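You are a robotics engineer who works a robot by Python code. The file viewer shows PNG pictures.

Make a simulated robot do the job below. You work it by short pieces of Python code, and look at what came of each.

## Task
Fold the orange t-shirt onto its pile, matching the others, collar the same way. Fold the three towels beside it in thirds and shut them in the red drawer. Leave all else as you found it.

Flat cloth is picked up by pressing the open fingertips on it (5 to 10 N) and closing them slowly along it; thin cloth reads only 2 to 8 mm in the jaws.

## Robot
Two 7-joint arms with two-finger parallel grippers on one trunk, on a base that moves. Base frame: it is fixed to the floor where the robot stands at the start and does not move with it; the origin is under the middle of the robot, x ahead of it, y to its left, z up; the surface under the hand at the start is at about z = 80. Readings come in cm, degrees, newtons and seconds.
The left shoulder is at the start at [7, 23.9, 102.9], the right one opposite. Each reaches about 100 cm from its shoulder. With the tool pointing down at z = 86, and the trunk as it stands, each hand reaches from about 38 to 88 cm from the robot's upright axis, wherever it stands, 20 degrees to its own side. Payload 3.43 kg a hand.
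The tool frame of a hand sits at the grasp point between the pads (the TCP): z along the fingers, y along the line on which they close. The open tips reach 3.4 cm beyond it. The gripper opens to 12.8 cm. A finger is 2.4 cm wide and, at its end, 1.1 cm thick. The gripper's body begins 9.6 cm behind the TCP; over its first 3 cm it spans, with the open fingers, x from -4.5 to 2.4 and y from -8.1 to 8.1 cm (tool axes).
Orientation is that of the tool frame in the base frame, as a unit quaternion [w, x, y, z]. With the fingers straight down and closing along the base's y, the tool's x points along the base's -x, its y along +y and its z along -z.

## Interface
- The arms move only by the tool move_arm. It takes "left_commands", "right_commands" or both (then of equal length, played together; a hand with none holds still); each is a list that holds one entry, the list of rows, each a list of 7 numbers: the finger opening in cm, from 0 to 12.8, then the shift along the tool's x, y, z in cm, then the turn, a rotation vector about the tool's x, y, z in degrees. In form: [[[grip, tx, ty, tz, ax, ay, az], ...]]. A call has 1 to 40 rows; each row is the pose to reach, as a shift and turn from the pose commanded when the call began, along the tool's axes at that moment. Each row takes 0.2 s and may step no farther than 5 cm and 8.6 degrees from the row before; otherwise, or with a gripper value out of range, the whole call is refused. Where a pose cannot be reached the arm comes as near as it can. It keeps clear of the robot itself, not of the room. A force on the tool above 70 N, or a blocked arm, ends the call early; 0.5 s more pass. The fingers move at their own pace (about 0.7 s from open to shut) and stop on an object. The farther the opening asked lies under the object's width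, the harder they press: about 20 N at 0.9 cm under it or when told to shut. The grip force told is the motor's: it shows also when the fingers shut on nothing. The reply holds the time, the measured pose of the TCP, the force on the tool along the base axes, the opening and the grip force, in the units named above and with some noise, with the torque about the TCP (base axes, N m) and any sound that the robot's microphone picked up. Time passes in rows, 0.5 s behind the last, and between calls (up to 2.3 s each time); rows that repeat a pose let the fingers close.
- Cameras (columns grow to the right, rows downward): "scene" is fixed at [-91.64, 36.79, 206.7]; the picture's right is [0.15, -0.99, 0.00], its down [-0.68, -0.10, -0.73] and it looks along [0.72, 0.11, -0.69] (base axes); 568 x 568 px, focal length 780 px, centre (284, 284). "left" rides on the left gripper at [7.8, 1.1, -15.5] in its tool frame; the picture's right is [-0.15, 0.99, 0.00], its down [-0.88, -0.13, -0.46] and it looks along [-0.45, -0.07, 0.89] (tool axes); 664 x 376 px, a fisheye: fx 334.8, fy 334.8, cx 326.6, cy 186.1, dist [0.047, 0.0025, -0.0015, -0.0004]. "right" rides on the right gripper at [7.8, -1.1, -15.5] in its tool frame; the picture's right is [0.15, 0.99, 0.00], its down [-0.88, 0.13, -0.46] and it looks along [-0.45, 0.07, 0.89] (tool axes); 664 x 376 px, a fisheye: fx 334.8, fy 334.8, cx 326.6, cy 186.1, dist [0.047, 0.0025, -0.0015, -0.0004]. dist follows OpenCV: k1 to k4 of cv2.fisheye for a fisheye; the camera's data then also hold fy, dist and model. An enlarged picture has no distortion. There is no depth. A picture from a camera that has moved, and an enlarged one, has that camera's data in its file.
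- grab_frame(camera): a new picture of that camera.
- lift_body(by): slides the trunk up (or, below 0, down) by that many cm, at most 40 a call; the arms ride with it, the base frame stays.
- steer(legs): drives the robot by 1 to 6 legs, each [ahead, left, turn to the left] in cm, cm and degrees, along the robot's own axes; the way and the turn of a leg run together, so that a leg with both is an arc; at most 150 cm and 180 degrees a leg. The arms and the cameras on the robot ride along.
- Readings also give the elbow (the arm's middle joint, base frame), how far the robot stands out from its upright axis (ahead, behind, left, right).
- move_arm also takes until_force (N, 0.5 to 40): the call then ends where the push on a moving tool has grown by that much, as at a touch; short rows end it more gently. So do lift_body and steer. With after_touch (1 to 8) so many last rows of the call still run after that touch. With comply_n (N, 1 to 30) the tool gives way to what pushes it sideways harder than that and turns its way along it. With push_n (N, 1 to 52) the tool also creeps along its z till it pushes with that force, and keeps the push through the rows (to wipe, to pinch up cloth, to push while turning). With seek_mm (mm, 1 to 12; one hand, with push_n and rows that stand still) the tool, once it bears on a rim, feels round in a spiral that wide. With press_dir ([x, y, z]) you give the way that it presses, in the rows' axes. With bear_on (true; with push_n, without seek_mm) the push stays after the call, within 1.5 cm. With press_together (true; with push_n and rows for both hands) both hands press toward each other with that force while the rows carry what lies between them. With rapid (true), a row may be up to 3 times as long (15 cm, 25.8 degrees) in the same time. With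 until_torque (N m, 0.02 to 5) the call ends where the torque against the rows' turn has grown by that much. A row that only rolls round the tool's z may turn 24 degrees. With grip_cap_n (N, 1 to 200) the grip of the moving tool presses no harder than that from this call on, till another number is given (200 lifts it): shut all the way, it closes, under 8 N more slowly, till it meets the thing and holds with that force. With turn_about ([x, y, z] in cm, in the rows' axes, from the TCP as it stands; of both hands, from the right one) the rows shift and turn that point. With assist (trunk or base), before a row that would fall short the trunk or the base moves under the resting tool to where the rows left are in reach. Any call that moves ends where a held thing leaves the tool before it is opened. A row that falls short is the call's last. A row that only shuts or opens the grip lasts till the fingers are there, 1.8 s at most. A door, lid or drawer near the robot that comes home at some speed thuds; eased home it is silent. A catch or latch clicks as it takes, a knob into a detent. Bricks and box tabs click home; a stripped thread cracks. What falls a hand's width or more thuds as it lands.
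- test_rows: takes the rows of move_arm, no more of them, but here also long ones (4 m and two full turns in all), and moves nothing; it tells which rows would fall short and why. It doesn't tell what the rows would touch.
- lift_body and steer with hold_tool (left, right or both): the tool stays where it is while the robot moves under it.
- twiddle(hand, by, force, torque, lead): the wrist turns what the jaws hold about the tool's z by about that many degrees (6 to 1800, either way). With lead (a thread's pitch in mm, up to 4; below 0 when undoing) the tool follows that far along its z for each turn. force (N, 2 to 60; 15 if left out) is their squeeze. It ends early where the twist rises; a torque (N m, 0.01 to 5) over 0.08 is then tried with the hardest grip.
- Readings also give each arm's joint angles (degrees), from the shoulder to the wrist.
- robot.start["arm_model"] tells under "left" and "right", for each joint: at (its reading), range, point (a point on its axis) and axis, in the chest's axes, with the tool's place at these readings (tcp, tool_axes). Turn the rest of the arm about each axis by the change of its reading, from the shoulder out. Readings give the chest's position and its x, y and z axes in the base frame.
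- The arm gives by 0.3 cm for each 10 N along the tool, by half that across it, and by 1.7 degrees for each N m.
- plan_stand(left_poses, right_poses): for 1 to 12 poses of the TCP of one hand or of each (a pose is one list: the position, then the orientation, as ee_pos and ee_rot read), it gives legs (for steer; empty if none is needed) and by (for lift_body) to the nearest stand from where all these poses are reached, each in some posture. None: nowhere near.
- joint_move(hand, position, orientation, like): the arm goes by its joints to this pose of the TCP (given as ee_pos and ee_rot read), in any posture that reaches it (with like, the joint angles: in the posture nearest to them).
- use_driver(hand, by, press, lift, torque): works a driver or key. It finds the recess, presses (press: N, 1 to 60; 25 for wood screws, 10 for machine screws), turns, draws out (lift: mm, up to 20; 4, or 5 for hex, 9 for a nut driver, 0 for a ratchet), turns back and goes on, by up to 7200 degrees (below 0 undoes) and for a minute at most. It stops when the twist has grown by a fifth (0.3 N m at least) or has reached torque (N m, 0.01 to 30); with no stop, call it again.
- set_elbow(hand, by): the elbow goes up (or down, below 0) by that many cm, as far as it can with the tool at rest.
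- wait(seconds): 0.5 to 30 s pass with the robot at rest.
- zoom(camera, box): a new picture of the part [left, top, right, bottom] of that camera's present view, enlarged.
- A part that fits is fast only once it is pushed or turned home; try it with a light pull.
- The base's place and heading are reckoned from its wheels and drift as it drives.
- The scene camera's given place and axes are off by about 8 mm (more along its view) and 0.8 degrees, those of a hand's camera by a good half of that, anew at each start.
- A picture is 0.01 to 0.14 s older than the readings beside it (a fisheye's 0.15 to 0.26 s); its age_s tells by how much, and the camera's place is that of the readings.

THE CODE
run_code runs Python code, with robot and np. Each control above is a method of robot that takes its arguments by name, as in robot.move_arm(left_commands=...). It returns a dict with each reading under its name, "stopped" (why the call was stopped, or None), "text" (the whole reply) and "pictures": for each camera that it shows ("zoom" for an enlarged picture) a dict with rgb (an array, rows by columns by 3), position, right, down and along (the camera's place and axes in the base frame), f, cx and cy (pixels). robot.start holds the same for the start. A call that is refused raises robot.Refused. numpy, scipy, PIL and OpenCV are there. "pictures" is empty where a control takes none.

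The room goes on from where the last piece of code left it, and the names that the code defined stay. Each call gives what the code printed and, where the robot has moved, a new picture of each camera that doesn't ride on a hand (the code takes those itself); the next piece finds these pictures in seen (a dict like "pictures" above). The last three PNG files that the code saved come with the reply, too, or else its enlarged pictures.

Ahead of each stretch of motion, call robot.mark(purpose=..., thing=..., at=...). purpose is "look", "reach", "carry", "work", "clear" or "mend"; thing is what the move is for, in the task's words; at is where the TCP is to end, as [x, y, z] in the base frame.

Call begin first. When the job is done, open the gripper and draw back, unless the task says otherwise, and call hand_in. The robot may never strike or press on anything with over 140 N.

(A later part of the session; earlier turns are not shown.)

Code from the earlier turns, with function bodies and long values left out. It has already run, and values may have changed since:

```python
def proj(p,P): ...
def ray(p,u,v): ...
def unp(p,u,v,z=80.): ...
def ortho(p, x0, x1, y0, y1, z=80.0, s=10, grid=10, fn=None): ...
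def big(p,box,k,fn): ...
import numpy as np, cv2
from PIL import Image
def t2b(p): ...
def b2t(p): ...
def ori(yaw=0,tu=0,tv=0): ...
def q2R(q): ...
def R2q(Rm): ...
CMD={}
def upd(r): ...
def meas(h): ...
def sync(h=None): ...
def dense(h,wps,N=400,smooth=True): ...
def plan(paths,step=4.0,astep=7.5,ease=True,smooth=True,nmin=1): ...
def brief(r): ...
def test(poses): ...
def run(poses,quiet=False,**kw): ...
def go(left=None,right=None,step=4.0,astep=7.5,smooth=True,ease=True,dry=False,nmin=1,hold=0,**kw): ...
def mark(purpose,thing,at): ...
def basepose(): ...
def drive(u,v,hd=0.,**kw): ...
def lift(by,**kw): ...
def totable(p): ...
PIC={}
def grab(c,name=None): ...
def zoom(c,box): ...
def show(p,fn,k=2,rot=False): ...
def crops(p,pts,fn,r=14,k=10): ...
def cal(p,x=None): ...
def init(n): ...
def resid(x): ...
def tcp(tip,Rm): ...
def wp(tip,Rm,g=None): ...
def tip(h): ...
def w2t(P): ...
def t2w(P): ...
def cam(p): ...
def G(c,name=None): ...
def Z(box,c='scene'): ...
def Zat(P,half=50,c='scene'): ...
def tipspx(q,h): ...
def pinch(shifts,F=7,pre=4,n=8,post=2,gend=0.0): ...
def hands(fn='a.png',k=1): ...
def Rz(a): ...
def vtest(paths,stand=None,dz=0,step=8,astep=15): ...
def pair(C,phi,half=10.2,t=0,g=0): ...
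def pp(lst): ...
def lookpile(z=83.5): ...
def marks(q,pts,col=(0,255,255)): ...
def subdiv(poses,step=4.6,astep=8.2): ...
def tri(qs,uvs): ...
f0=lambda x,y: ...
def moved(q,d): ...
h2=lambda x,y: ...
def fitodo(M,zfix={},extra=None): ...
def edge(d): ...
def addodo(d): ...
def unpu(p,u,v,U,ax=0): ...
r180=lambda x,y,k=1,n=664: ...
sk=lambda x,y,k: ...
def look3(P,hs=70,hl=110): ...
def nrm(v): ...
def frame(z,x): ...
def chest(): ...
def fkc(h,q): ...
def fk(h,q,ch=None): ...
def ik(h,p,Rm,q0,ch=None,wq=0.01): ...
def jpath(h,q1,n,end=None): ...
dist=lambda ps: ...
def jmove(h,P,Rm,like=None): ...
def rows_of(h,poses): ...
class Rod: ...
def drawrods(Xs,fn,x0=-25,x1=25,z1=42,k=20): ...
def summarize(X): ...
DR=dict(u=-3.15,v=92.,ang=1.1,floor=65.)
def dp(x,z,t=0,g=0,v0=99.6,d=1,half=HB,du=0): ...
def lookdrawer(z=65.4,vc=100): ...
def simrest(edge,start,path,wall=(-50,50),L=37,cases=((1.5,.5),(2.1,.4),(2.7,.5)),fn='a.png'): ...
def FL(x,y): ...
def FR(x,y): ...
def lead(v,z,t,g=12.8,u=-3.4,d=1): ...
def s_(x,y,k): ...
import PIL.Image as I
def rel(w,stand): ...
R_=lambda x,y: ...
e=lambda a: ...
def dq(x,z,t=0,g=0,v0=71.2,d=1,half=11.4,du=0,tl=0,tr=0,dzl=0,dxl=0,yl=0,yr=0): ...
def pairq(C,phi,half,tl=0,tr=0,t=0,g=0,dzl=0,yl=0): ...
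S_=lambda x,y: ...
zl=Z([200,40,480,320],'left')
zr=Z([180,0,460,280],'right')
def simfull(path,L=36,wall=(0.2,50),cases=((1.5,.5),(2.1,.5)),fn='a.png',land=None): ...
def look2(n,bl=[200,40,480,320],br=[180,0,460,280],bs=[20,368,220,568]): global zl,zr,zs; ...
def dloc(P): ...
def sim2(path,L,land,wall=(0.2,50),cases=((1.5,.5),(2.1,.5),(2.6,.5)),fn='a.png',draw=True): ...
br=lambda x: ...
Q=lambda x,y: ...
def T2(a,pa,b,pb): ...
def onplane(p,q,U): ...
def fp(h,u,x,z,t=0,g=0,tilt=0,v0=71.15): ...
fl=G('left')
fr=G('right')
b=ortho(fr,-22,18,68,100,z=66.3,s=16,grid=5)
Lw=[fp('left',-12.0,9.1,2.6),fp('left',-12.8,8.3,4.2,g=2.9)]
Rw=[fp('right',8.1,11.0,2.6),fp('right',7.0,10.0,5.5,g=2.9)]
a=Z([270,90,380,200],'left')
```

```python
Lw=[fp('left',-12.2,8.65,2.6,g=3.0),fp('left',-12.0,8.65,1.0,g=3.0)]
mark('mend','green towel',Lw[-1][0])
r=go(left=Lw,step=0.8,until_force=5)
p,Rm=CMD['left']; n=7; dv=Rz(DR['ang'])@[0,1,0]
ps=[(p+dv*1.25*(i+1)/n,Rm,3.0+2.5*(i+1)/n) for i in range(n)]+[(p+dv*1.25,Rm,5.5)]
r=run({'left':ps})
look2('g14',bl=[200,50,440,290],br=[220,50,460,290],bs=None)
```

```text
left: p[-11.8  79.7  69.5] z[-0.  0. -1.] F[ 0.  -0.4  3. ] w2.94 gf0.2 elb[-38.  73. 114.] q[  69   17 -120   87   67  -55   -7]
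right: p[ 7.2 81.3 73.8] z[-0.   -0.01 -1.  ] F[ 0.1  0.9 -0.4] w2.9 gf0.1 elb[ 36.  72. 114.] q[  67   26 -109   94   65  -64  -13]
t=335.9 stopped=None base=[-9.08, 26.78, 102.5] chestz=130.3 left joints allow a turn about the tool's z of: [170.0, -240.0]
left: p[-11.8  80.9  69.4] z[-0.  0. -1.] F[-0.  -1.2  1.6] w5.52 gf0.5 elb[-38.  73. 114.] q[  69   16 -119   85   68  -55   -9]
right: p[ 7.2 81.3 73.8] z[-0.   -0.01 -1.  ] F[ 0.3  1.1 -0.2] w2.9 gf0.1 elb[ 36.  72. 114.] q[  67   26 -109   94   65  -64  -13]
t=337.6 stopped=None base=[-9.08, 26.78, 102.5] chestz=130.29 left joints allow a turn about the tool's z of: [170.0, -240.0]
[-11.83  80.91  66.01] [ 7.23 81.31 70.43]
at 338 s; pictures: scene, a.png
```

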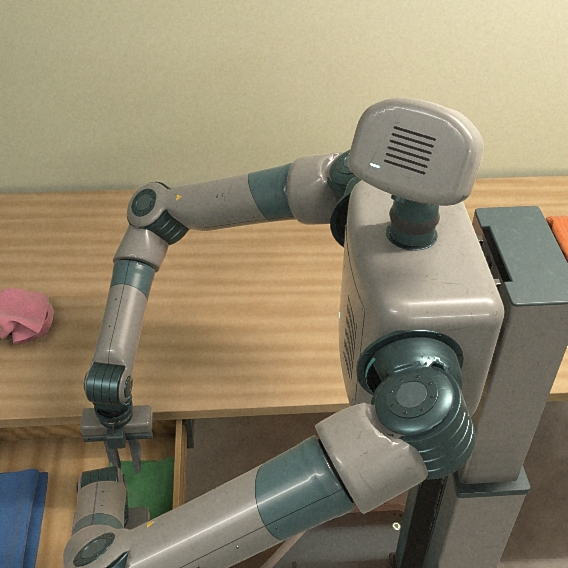

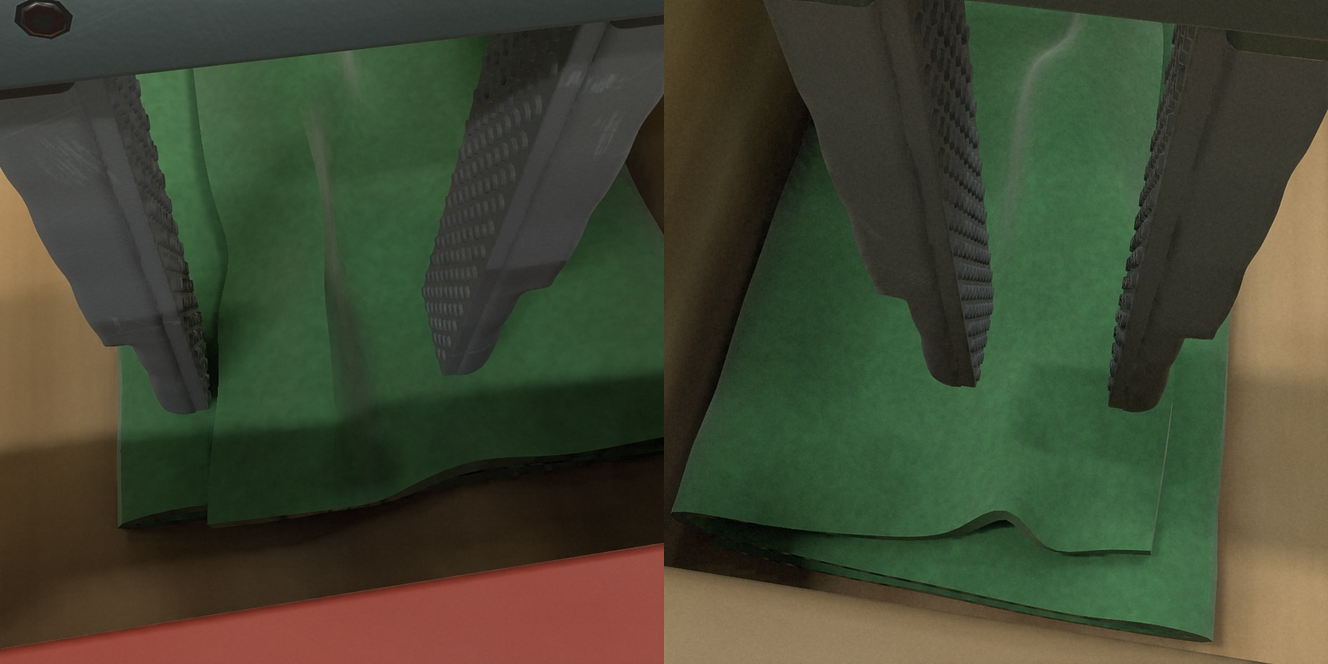

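```python
print('hem L',[dloc(unp(zl,*Q(*q),66.4)) for q in [(210,524),(227,265),(193,75)]],'fold1',dloc(unp(zl,*Q(120,526),66)))
Lw=[fp('left',-12.0,9.9,3.0,g=5.5),fp('left',-12.0,13,7.0,g=4),fp('left',-11.5,26,7.5,g=0.6),fp('left',-11.5,31.8,6.0,g=0)]
Rw=[fp('right',7.0,10.2,6.2,g=2.9),fp('right',6.6,13.2,7.5,g=2.5),fp('right',5.7,26,7.5,g=0.6),fp('right',5.5,31.8,6.0,g=0)]
mark('mend','blue towel',Lw[-1][0])
t_=go(left=Lw,right=Rw,dry=True)
if 'every row is in reach' in t_['text']:
    r=go(left=Lw,right=Rw,step=2.5)
    hands('b.png')
    look2('b1',bl=[160,20,480,300],br=[190,20,510,300],bs=[0,400,200,568])
```

```text
hem L [array([-15.91,  12.95,   1.4 ]), array([-9.62, 11.93,  1.4 ]), array([-3.39, 12.26,  1.4 ])] fold1 [-15.58  14.96   1.  ]
8 rows: left hand would fall short: row 8 (row 8: the arm is stretched; short by 0.4 cm and 0.0 degrees; the last pose is in reach with the trunk moved by -5.0 cm; with assist the robot looks for a place from which the rows are in reach)
at 338 s; pictures: scene
```

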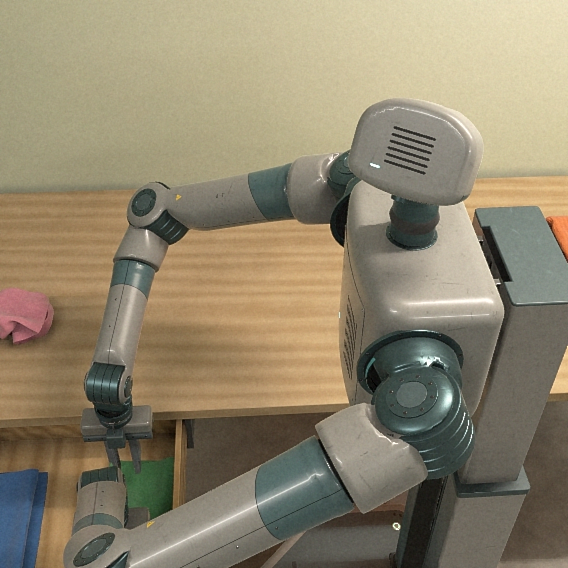

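```python
ims=[]
for k in ['pkR','t2R','g2R']:
    ims.append(ortho(PIC[k],25,60,93,133,z=83,s=14,grid=5))
Image.fromarray(br(np.hstack(ims))).save('a.png')
show(PIC['pkR'],'b.png',2)
```

```text
at 338 s; pictures: a.png, b.png
```

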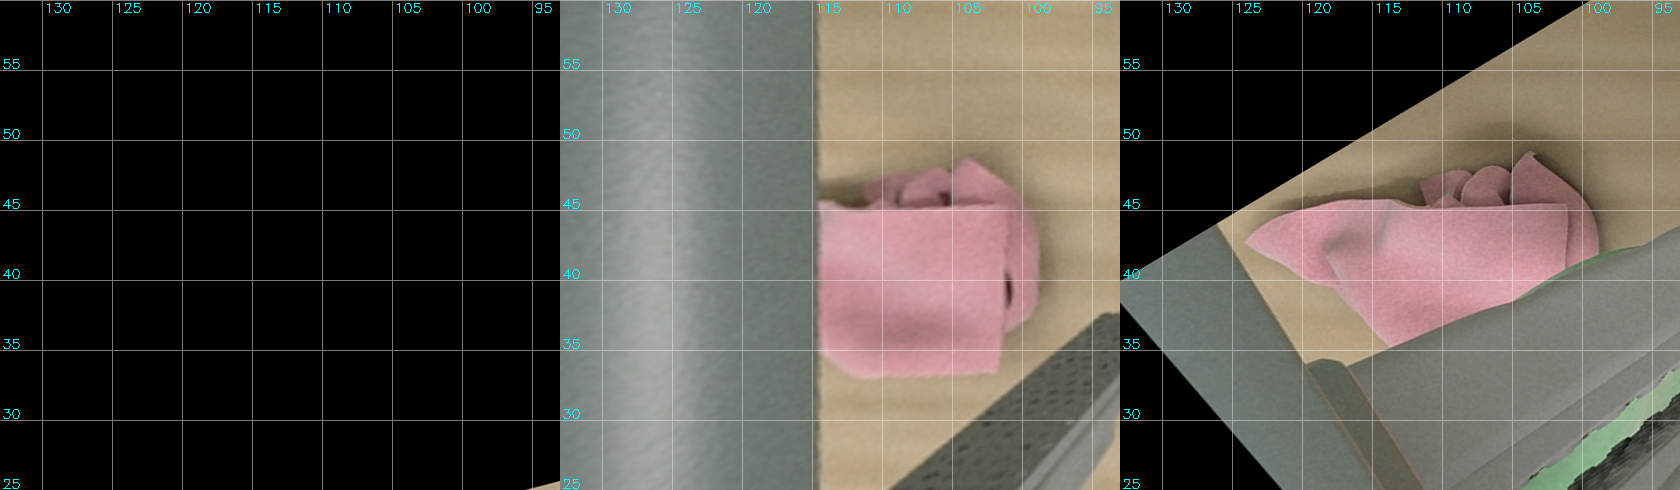

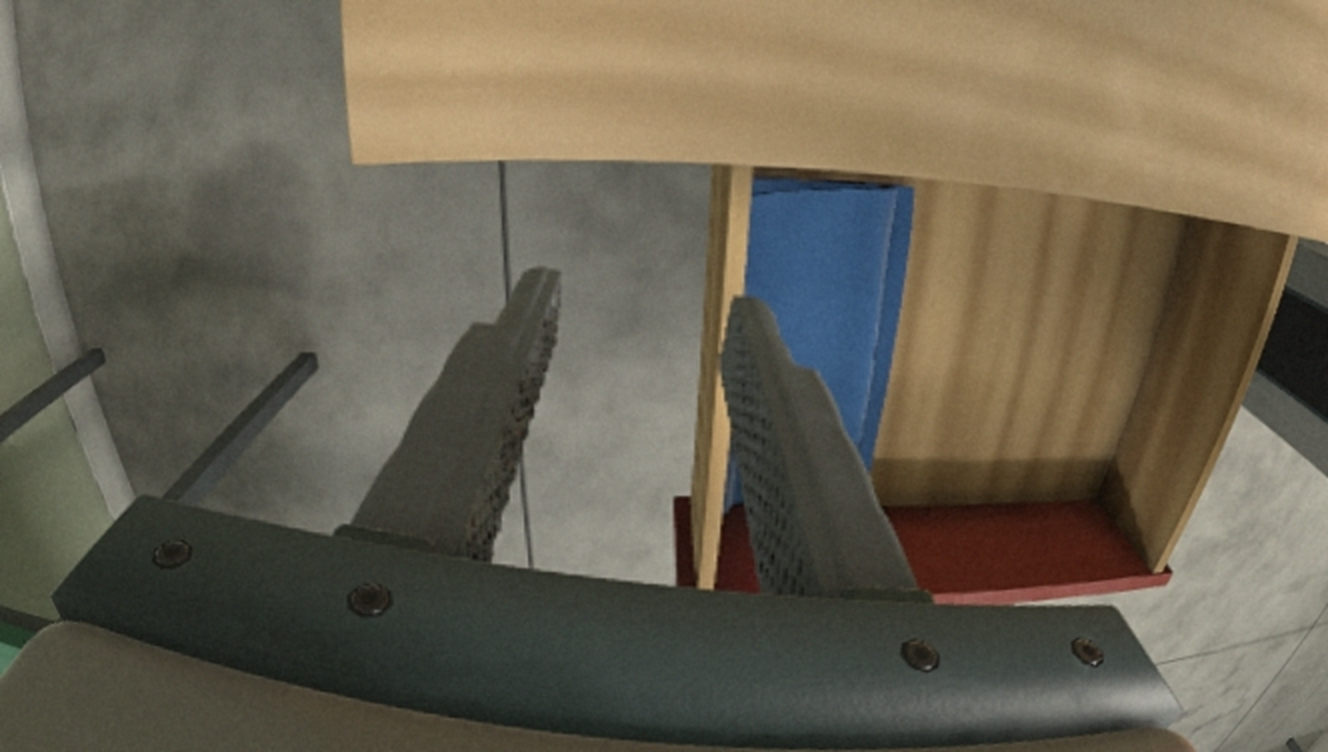

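```python
Lw=[fp('left',-12.0,9.9,3.0,g=5.5),fp('left',-11.8,12,6.5,g=2.5),fp('left',-11.5,15.5,7.5,g=0)]
Rw=[fp('right',7.0,10.2,6.0,g=2.9),fp('right',6.4,12.2,7.0,g=1.5),fp('right',5.5,15.5,7.5,g=0)]
mark('clear','green towel',Lw[-1][0])
r=go(left=Lw,right=Rw,step=2.0)
mark('mend','blue towel',Lw[-1][0]+[0,16,0])
u0,v0,h0=basepose()
r=drive(u0-0.3,v0+16,h0)
hands('b.png')
look2('b1',bl=[160,20,480,300],br=[190,20,510,300],bs=None)
```

```text
left: p[-11.5  86.5  75.8] z[-0. -0. -1.] F[ 0.3 -0.5  0. ] w0.0 gf15.8 elb[-37.  74. 118.] q[  75   16 -116   83   77  -59  -17]
right: p[ 5.6 86.8 75.8] z[-0.   -0.01 -1.  ] F[-0.6 -0.7 -0.1] w0.0 gf15.7 elb[ 33.  74. 115.] q[  69   22 -106   85   71  -65  -20]
t=339.3 stopped=None base=[-9.08, 26.78, 102.5] chestz=130.13 left joints allow a turn about the tool's z of: [150.0, -240.0] | right joints allow a turn about the tool's z of: [250.0, -150.0]
left: p[-11.7 103.1  75.9] z[-0.  0. -1.] F[ 0.4  0.2 -0.2] w0.0 gf16.0 elb[-38.  91. 118.] q[  75   16 -116   83   77  -59  -17]
right: p[  5.3 103.3  75.9] z[-0. -0. -1.] F[0.1 0.3 0.3] w0.0 gf15.9 elb[ 33.  90. 115.] q[  69   22 -106   85   71  -65  -20]
t=341.6 stopped=None base=[-12.5, 42.8, 102.8] chestz=130.13 
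base(table) [-3.7 44.4 91.3]
[-11.7  103.08  72.48] [  5.3  103.31  72.46]
at 342 s; pictures: scene, b.png, a.png
```

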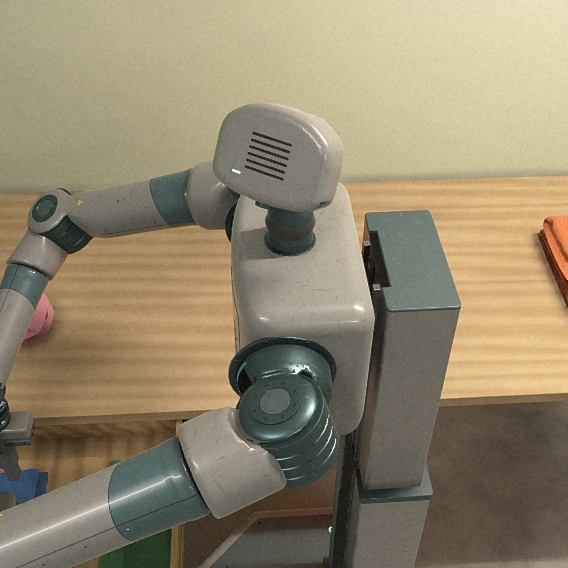

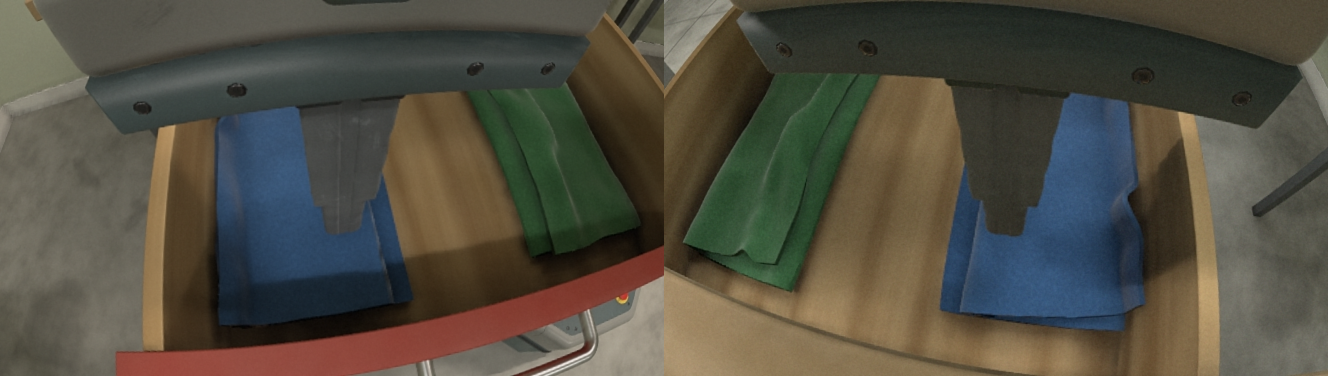

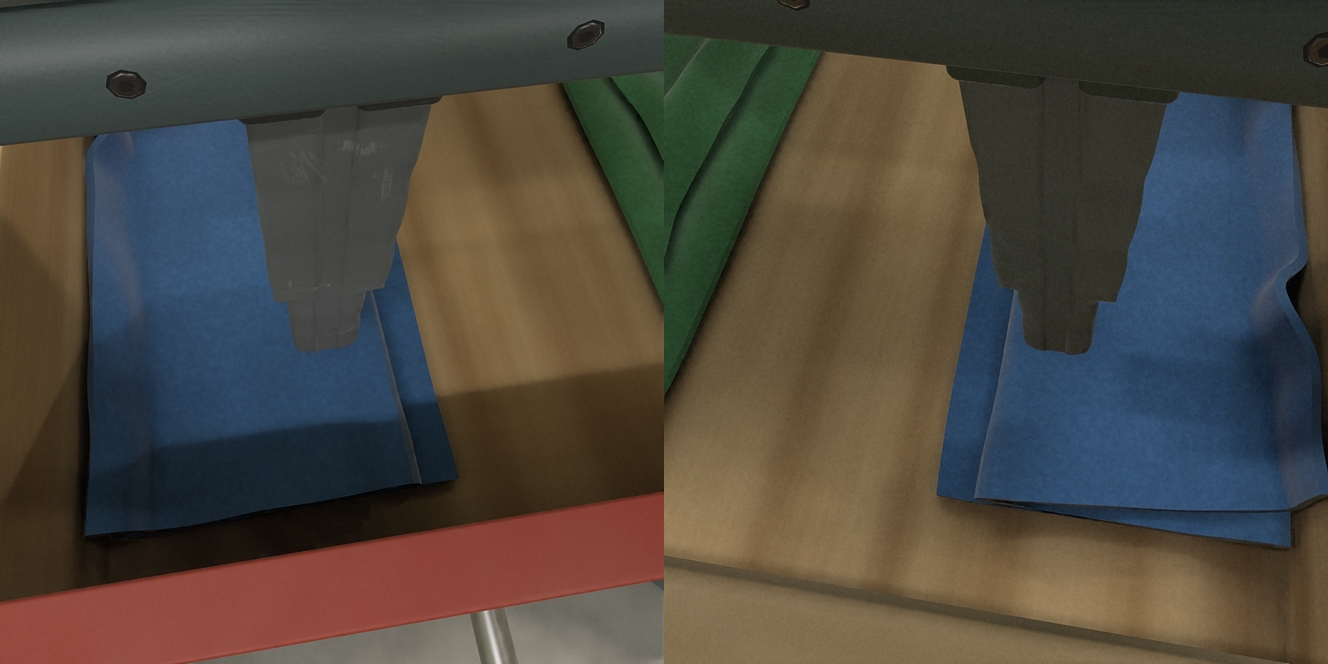

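```python
print('bottom edge',dloc(unp(zl,*Q(457,478),65.4)),dloc(unp(zl,*Q(398,245),65.4)),dloc(unp(zr,*Q(937,494),65.4)),dloc(unp(zr,*Q(984,235),65.4)))
print('fold2',dloc(unp(zl,*Q(421,484),66.8)),dloc(unp(zl,*Q(373,292),66.8)),dloc(unp(zr,*Q(975,497),66.8)),dloc(unp(zr,*Q(1013,292),66.8)))
print('top edge corner L',[dloc(unp(zl,*Q(85,535),z)) for z in (68,69,70)])
print('fold1 end R',dloc(unp(zr,*Q(1291,547),66)))
print('green fold1',dloc(unp(zl,*Q(563,85),66)),dloc(unp(zl,*Q(660,300),66)),dloc(unp(zr,*Q(822,55),66)),dloc(unp(zr,*Q(666,392),66)))
o=PIC['g4Rz']; o2=PIC['g4Lz']
print('height of top corner R',tri([zr,o2],[Q(1326,492),R_(160,337)]),'L',tri([zl,o],[Q(85,535),R_(797,343)]))
print('fold2 top',tri([zr,o2],[Q(990,497),R_(357,313)]))
```

```text
bottom edge [-16.57  27.12   0.4 ] [-5.27 27.2   0.4 ] [11.02 27.84  0.4 ] [-1.1 27.3  0.4]
fold2 [-16.73  28.91   1.8 ] [-8.26 29.18  1.8 ] [11.04 29.56  1.8 ] [ 2.41 29.47  1.8 ]
top edge corner L [array([-16.76,  41.54,   3.  ]), array([-16.87,  41.19,   4.  ]), array([-16.98,  40.85,   5.  ])]
fold1 end R [10.96 41.55  1.  ]
green fold1 [ 3.23 15.88  1.  ] [-10.32  15.87   1.  ] [-11.27  15.79   1.  ] [ 8.78 15.64  1.  ]
height of top corner R (array([  9.16107951, 112.78157441,  70.2471742 ]), np.float64(0.14277136307116217)) L (array([-17.28584664, 111.90340079,  69.04285583]), np.float64(0.14848701422489224))
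fold2 top (array([ 10.80845141, 101.50180687,  66.79926564]), np.float64(0.04996538476352704))
at 342 s; pictures: none, as the robot has not moved
```

```python
Lw=[fp('left',-11.3,31.7,3.0),fp('left',-11.3,31.5,1.3)]
Rw=[fp('right',5.6,32.0,3.0),fp('right',5.6,31.8,1.3)]
mark('mend','blue towel',Lw[-1][0])
r=go(left=Lw,right=Rw,step=1.5,until_force=3.5)
print(dloc(tip('left')),dloc(tip('right')))
dv=Rz(DR['ang'])@[0,1,0]
ps={h:[(CMD[h][0]-dv*s,CMD[h][1],0) for s in (0.2,0.6,1.0,1.4,1.8,2.1)] for h in ('left','right')}
r=run(ps)
look2('b2',bl=[160,20,480,300],br=[190,20,510,300],bs=None)
print('bottom edge',dloc(tip('left')),dloc(tip('right')))
```

```text
left: p[-11.5 102.5  69.7] z[-0.  0. -1.] F[0.4 0.3 1.2] w0.0 gf15.3 elb[-36.  90. 113.] q[  69   14 -116   75   74  -56  -19]
right: p[  5.4 103.2  69.7] z[-0. -0. -1.] F[-0.1  0.3  1.4] w0.0 gf15.8 elb[ 31.  89. 111.] q[  64   20 -107   77   69  -61  -24]
t=345.4 stopped=None base=[-12.5, 42.8, 102.8] chestz=130.13 left joints allow a turn about the tool's z of: [150.0, -200.0] | right joints allow a turn about the tool's z of: [250.0, -150.0]
[-11.35  31.5    1.29] [ 5.59 31.84  1.29]
left: p[-11.5 100.5  69.7] z[-0.  0. -1.] F[0.1 0.5 0.8] w0.0 gf16.0 elb[-37.  90. 114.] q[  69   15 -118   79   72  -55  -14]
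right: p[  5.5 101.1  69.7] z[-0. -0. -1.] F[0.1 1.3 1.2] w0.0 gf16.0 elb[ 32.  88. 111.] q[  63   21 -107   81   66  -61  -20]
t=347.0 stopped=None base=[-12.5, 42.8, 102.8] chestz=130.13 left joints allow a turn about the tool's z of: [160.0, -240.0] | right joints allow a turn about the tool's z of: [250.0, -160.0]
[-11.53 100.48  66.32] [  5.48 101.12  66.3 ]
bottom edge [-11.37  29.49   1.32] [ 5.65 29.8   1.3 ]
at 347 s; pictures: scene, a.png
```

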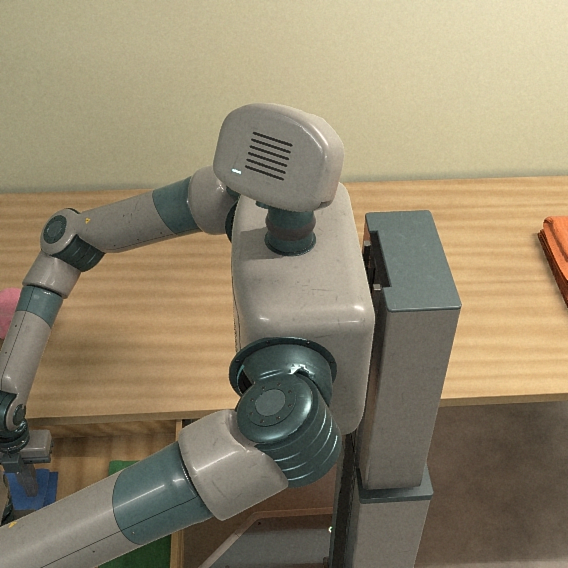

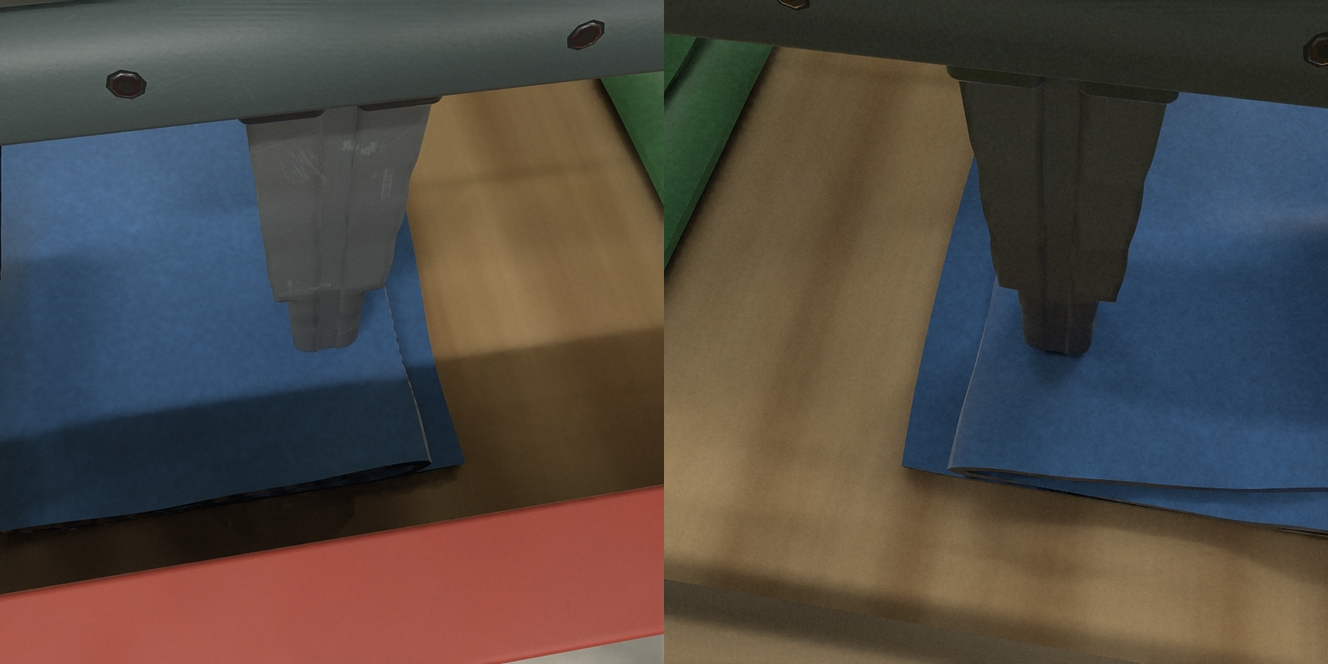

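```python
print('bottom edge',dloc(unp(zl,*Q(463,463),65.4)),dloc(unp(zl,*Q(408,215),65.4)),dloc(unp(zr,*Q(902,465),65.4)),dloc(unp(zr,*Q(973,155),65.4)))
print('fold2',dloc(unp(zl,*Q(431,461),66.3)),dloc(unp(zl,*Q(386,288),66.3)),dloc(unp(zr,*Q(949,469),66.3)),dloc(unp(zr,*Q(996,285),66.3)))
print('green fold1',dloc(unp(zl,*Q(600,80),66)),dloc(unp(zr,*Q(775,48),66)))
a=Z([330,60,590,320],'left'); b=Z([90,40,350,300],'right')
I.fromarray(br(np.hstack([a['rgb'][::-1,::-1],b['rgb'][::-1,::-1]]))).save('a.png')
```

```text
bottom edge [-16.68  25.7    0.4 ] [-7.19 25.4   0.4 ] [11.07 25.61  0.4 ] [-1.04 25.3   0.4 ]
fold2 [-16.59  26.89   1.3 ] [-10.59  27.07   1.3 ] [11.09 27.25  1.3 ] [ 4.98 27.48  1.3 ]
green fold1 [-2.05 15.84  1.  ] [-5.08 15.71  1.  ]
at 347 s; pictures: a.png
```

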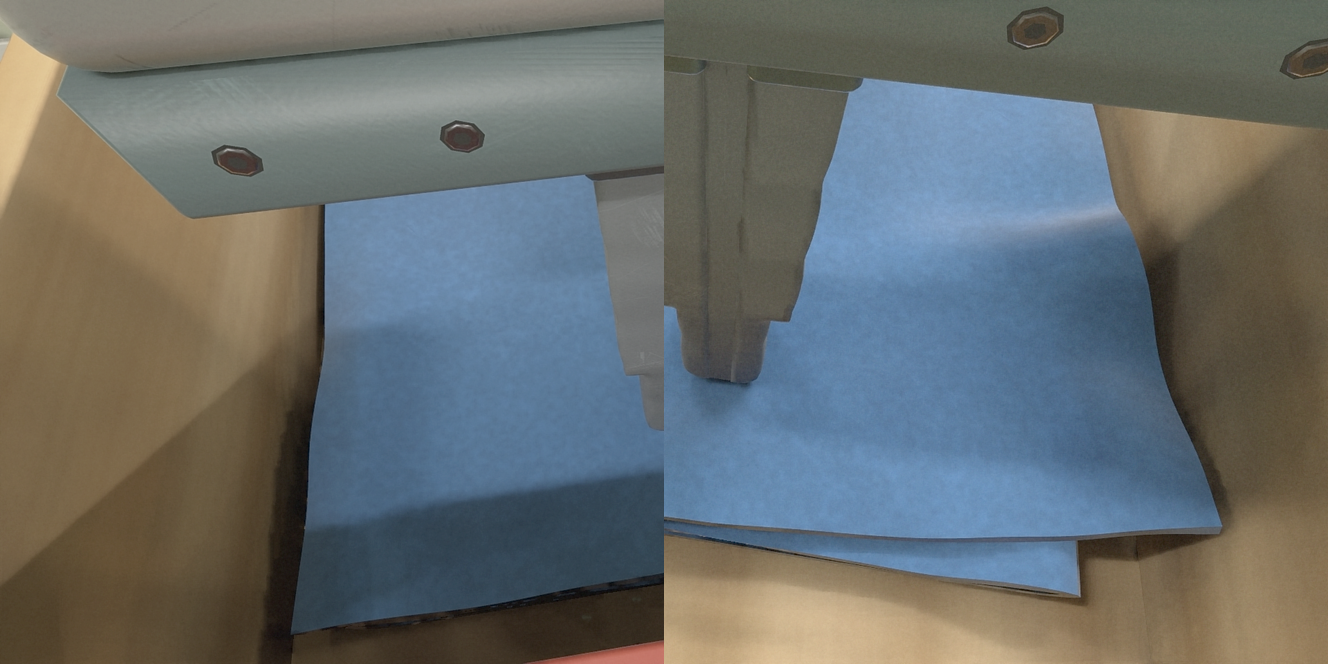

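```python
mark('mend','blue towel',CMD['left'][0]+dv*1.1)
ps={h:[(CMD[h][0]+dv*s*k,CMD[h][1],0) for s in (0.25,0.65,1.0,1.15)] for h,k in (('left',1.1),('right',0.9))}
r=run(ps)
Lw=[fp('left',-11.3,30.8,3.0),fp('left',-11.5,30,10,g=1.5),fp('left',-11,27,24,g=5.5)]
Rw=[fp('right',5.6,30.9,3.0),fp('right',5.8,30,10,g=1.5),fp('right',8,27,24,g=5.5)]
mark('clear','blue towel',Lw[-1][0])
r=go(left=Lw,right=Rw,step=3.0)
l,rr=lookdrawer(66.2,92)
look2('b3',bl=[160,20,480,300],br=[190,20,510,300],bs=None)
```

```text
left: p[-11.5 101.7  69.7] z[-0.  0. -1.] F[ 0.3 -0.6  0.5] w0.0 gf15.8 elb[-36.  90. 114.] q[  69   14 -117   77   74  -55  -17]
right: p[  5.4 102.1  69.7] z[-0. -0. -1.] F[ 0.2 -1.5  0.4] w0.0 gf15.8 elb[ 31.  89. 111.] q[  64   20 -108   79   68  -60  -21]
t=348.3 stopped=None base=[-12.5, 42.8, 102.8] chestz=130.1 left joints allow a turn about the tool's z of: [150.0, -200.0] | right joints allow a turn about the tool's z of: [250.0, -150.0]
left: p[-11.2  98.1  92.4] z[ 0.  0. -1.] F[ 0.   0.1 -0.5] w5.47 gf0.1 elb[-42.  91. 128.] q[  89   23 -111  107   82  -70   -4]
right: p[ 8.  98.4 92.4] z[-0.01  0.   -1.  ] F[ 0.3  0.  -1.1] w5.47 gf0.1 elb[ 40.  90. 124.] q[  82   33 -102  111   78  -77  -10]
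t=350.6 stopped=None base=[-12.5, 42.8, 102.8] chestz=130.13 left joints allow a turn about the tool's z of: [160.0, -180.0] | right joints allow a turn about the tool's z of: [200.0, -160.0]
[-11.21  98.08  89.02] [ 7.94 98.39 88.99]
at 351 s; pictures: scene, c.png, a.png
```

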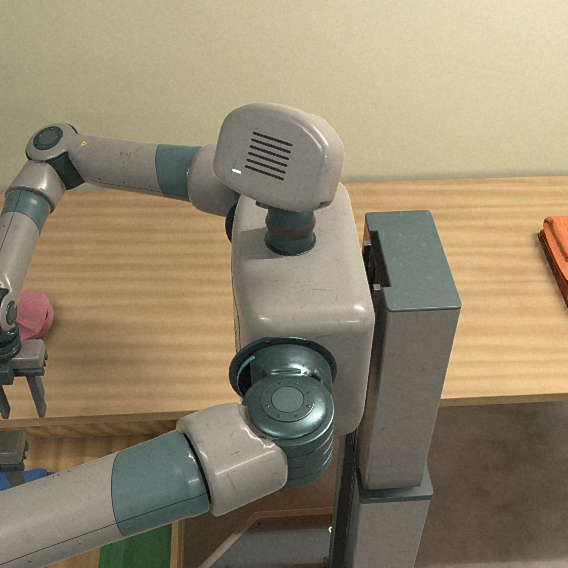

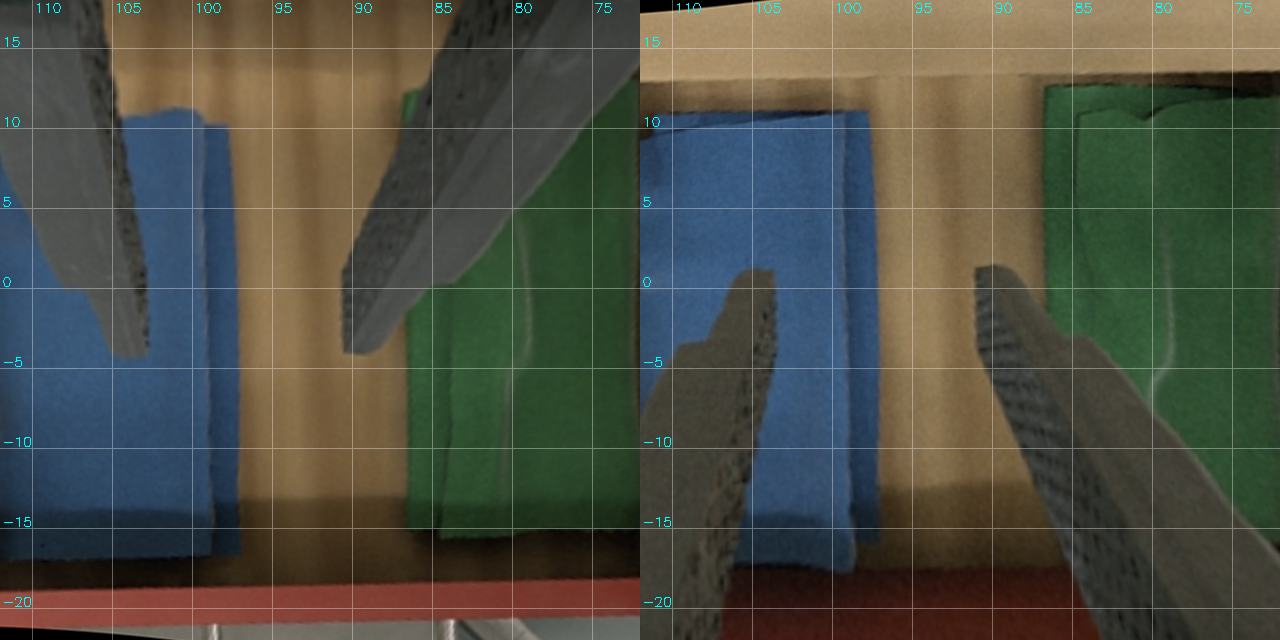

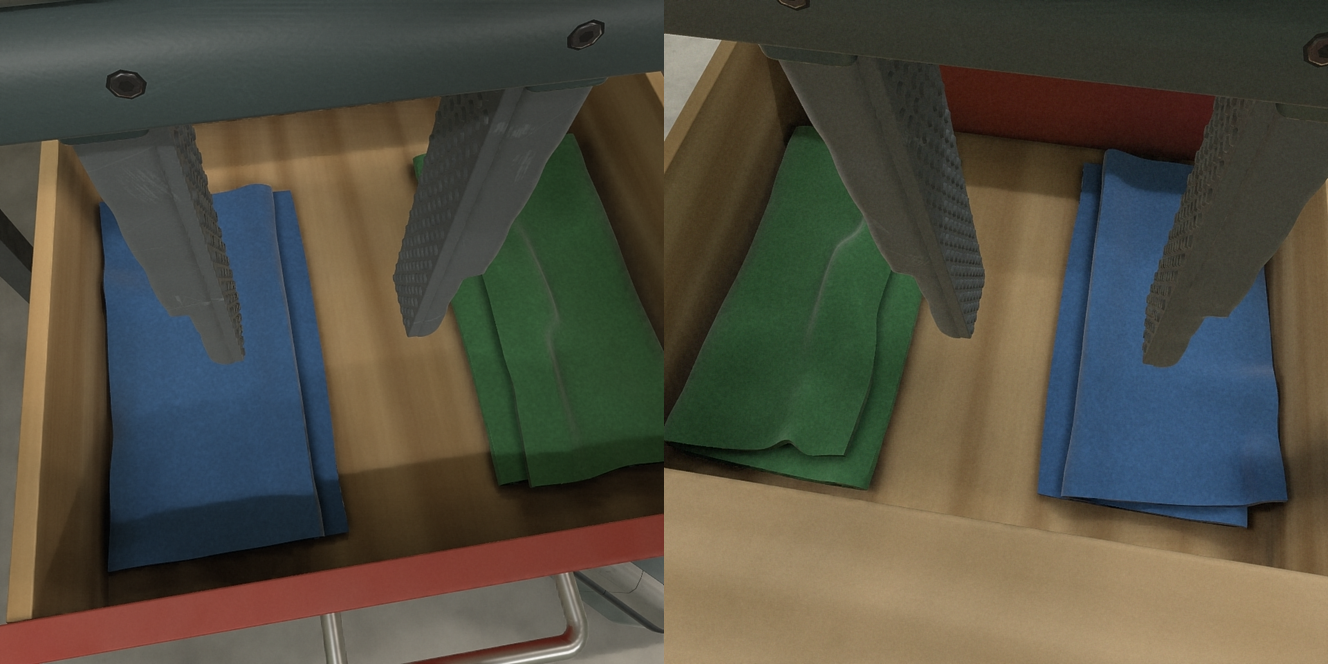

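```python
hl=wp([42,122,99],ori(-90),5.5); hr=wp([43,102,100],ori(90),5.5)
gl=wp([42,122,80.5],ori(-90),5.5); gr=wp([43,102,83],ori(90),5.5)
for st in [(5,55,55),(8,56,50),(3,56,58)]:
    print(st); t_=vtest({'left':[hl,gl],'right':[hr,gr]},st)
    print([np.round(rel(w,st)[0],1) for w in (hl,hr)])
p=PIC['g2R']; im=Image.fromarray(br(p['rgb'][::-1,::-1])).crop((470,50,664,270)).resize((873,990),Image.LANCZOS); im.save('a.png')
```

```text
(5, 55, 55)
8 rows: every row is in reach
[array([-13.6, 120.3, 102.4]), array([ -0.9, 104.8, 103.4])]
(8, 56, 50)
8 rows: every row is in reach
[array([-21.7, 116.5, 102.4]), array([ -7.8, 102.1, 103.4])]
(3, 56, 58)
8 rows: every row is in reach
[array([ -7.4, 121. , 102.4]), array([  4.5, 104.8, 103.4])]
at 351 s; pictures: scene, a.png
```

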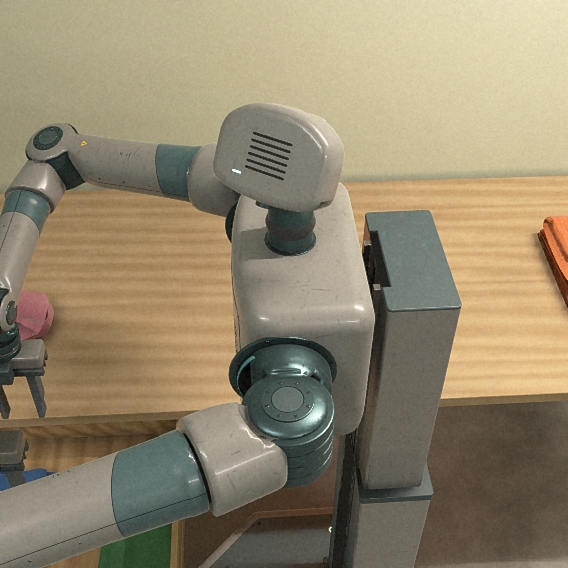

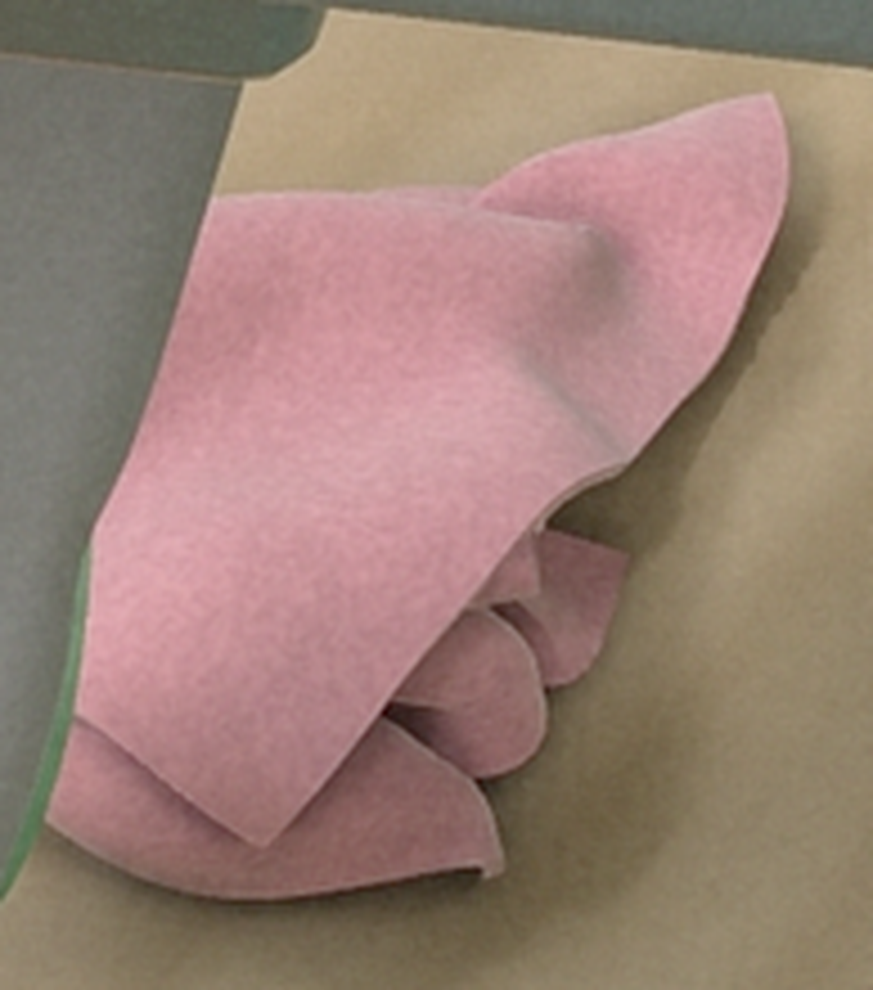

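```python
pl_=PIC['g4L']; pr_=PIC['g4R']
def toBase(P,st=(-3.6,28,91)): return np.round(Rz(-st[2])@(np.array(P)-[st[0],st[1],0]),1)
# hands() shows the pictures turned by 180 degrees
f=lambda x,y:(663-x,375-y)
for z in (20,25,30): print(z,[toBase(unp(pl_,*f(*q),z)) for q in [(466,168),(477,226),(385,200),(386,245)]],[toBase(unp(pr_,*f(q[0]-664,q[1]),z)) for q in [(862,237),(847,297)]])
sc=G('scene')
for q in [(362,490),(430,492),(432,430)]:
    print([toBase(unp(sc,*q,z),basepose()) for z in (80,90,100)])
for st,dz in [((8,62,50),0),((8,62,50),-8),((8,64,42),0),((8,64,42),-8)]:
    for t in (30,45):
        gl=wp([43,122,81],ori(-90,-t),3); gr=wp([43,103,85],ori(90,-t),3)
        print(st,dz,t,end=' '); t_=vtest({'left':[hl,gl],'right':[hr,gr]},st,dz)
```

```text
20 [array([ -8.6, -14. ,  20. ]), array([-8.3, 10.3, 20. ]), array([27.6, -5.2, 20. ]), array([29.9, 11.9, 20. ])] [array([-9.6, 13.2, 20. ]), array([ -8.5, -11.7,  20. ])]
25 [array([ -6.2, -12.8,  25. ]), array([-5.9, 10.4, 25. ]), array([28.6, -4.4, 25. ]), array([30.9, 12. , 25. ])] [array([-7. , 11.9, 25. ]), array([ -6., -12.,  25.])]
30 [array([ -3.7, -11.7,  30. ]), array([-3.4, 10.6, 30. ]), array([29.7, -3.6, 30. ]), array([31.8, 12.1, 30. ])] [array([-4.5, 10.7, 30. ]), array([ -3.5, -12.3,  30. ])]
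[array([-8.3,  1.5, 80. ]), array([-6.7,  7.6, 90. ]), array([ -5. ,  13.7, 100. ])]
[array([-20.9,   2.7,  80. ]), array([-18.2,   8.7,  90. ]), array([-15.5,  14.8, 100. ])]
[array([-24.2, -11.1,  80. ]), array([-21.2,  -3.9,  90. ]), array([-18.3,   3.2, 100. ])]
(8, 62, 50) 0 30 8 rows: left hand would fall short: row 8 (row 8: the arm is stretched; short by 1.4 cm and 1.0 degrees; the last pose is in reach with the trunk moved by -5.0 cm; with assist the robot looks for a place from which the rows are in reach)
(8, 62, 50) 0 45 8 rows: left hand would fall short: row 7, 8 (row 7: the arm is stretched; short by 4.4 cm and 7.0 degrees; no clear posture reaches the last pose from here; it does with the base 10.0 cm ahead and 0.0 to the left and the trunk moved by -15.0; with assist the robot looks for a place from which the rows are in reach)
(8, 62, 50) -8 30 8 rows: every row is in reach
(8, 62, 50) -8 45 9 rows: left hand would fall short: row 8, 9 (row 8: the arm is stretched; short by 2.9 cm and 4.0 degrees; no clear posture reaches the last pose from here; it does with the base 10.0 cm ahead and 0.0 to the left and the trunk moved by -15.0; it does with the tool turned by [26.0, -1.0, -15.0] degrees about the base axes; with assist the robot looks for a place from which the rows are in reach)
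(8, 64, 42) 0 30 7 rows: every row is in reach
(8, 64, 42) 0 45 8 rows: left hand would fall short: row 8 (row 8: the arm is stretched; short by 3.4 cm and 5.0 degrees; the last pose is in reach with the trunk moved by -10.0 cm; with assist the robot looks for a place from which the rows are in reach)
(8, 64, 42) -8 30 8 rows: every row is in reach
(8, 64, 42) -8 45 9 rows: left hand would fall short: row 9 (row 9: the arm is stretched; short by 0.3 cm and 0.0 degrees; the last pose is in reach with the trunk moved by -5.0 cm; with assist the robot looks for a place from which the rows are in reach)
at 351 s; pictures: scene
```

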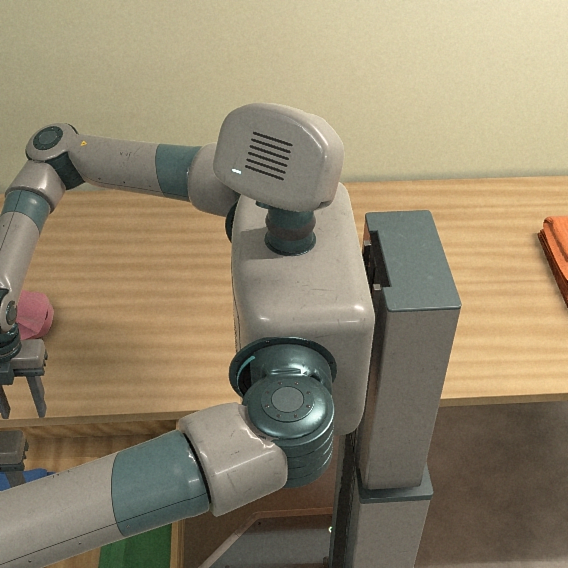

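```python
stand=(6,60,45)
hl=wp([45,121.5,94],ori(-90,-15),5.5); hr=wp([49,102.5,96],ori(90,-25),4.5)
gl=wp([43,122,81],ori(-90,-22),4); gr=wp([43,103,85],ori(90,-45),3)
t1=vtest({'left':[hl,gl],'right':[hr,gr]},stand)
Lw=[rel(hl,stand)]; Rw=[rel(hr,stand)]
print(Lw[0][0].round(1),Rw[0][0].round(1))
t2=go(left=Lw,right=Rw,dry=True)
if 'every row is in reach' in t2['text']:
    mark('reach','pink towel',hr[0])
    r=go(left=Lw,right=Rw)
    r=drive(*stand)
    hands()
```

```text
7 rows: every row is in reach
[-20.6 115.8  97.3] [ -3.7 105.9  99.1]
8 rows: every row is in reach
left: p[-20.7 115.9  97.2] z[-0.18 -0.19 -0.96] F[ 0.8 -0.3  0.6] w5.47 gf0.0 elb[-36.  93. 129.] q[  90   13 -108   57   99  -90  -92]
right: p[ -3.8 105.9  99.1] z[-0.29 -0.3  -0.91] F[-0.   0.3  1.2] w4.58 gf0.1 elb[ 31.  93. 124.] q[ 81  20 -90  79 107 -80  11]
t=352.8 stopped=None base=[-12.5, 42.8, 102.8] chestz=130.06 left joints allow a turn about the tool's z of: [70.0, -270.0] | right joints allow a turn about the tool's z of: [190.0, -180.0]
left: p[ 45.6 122.6  97.3] z[-0.26 -0.01 -0.96] F[ 0.2 -0.5  0.7] w5.47 gf0.1 elb[ 19. 118. 129.] q[  90   14 -108   58   99  -89  -92]
right: p[ 50.2 103.5  99.1] z[-0.42  0.   -0.91] F[-0.2  0.5  0. ] w4.58 gf0.0 elb[ 65.  70. 124.] q[ 81  20 -90  79 107 -80  11]
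t=356.0 stopped=None base=[-6.06, 60.73, 56.7] chestz=130.06 
base(table) [ 6.2 60.7 45.2]
at 356 s; pictures: scene, a.png
```

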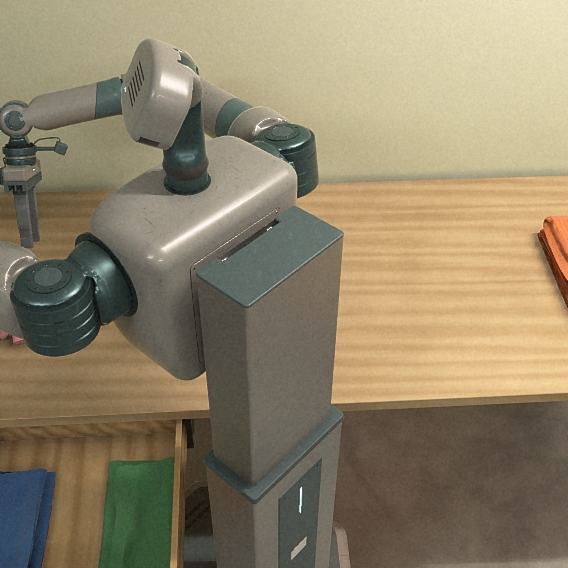

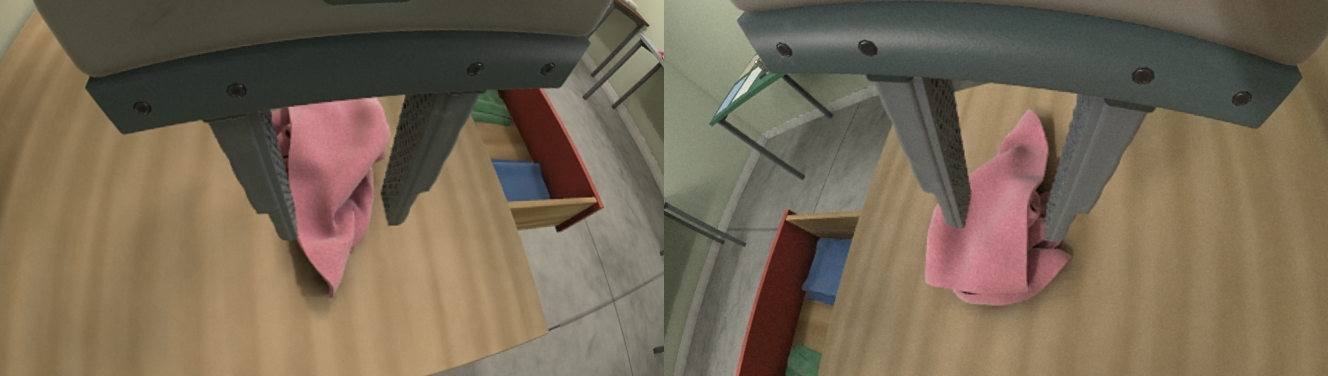

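```python
zl=Z([225,65,440,280],'left'); zr=Z([225,60,440,275],'right')
PIC['p1L']=zl; PIC['p1R']=zr
show(zl,'a.png',1.5,True); show(zr,'b.png',1.5,True)
```

```text
at 356 s; pictures: a.png, b.png
```

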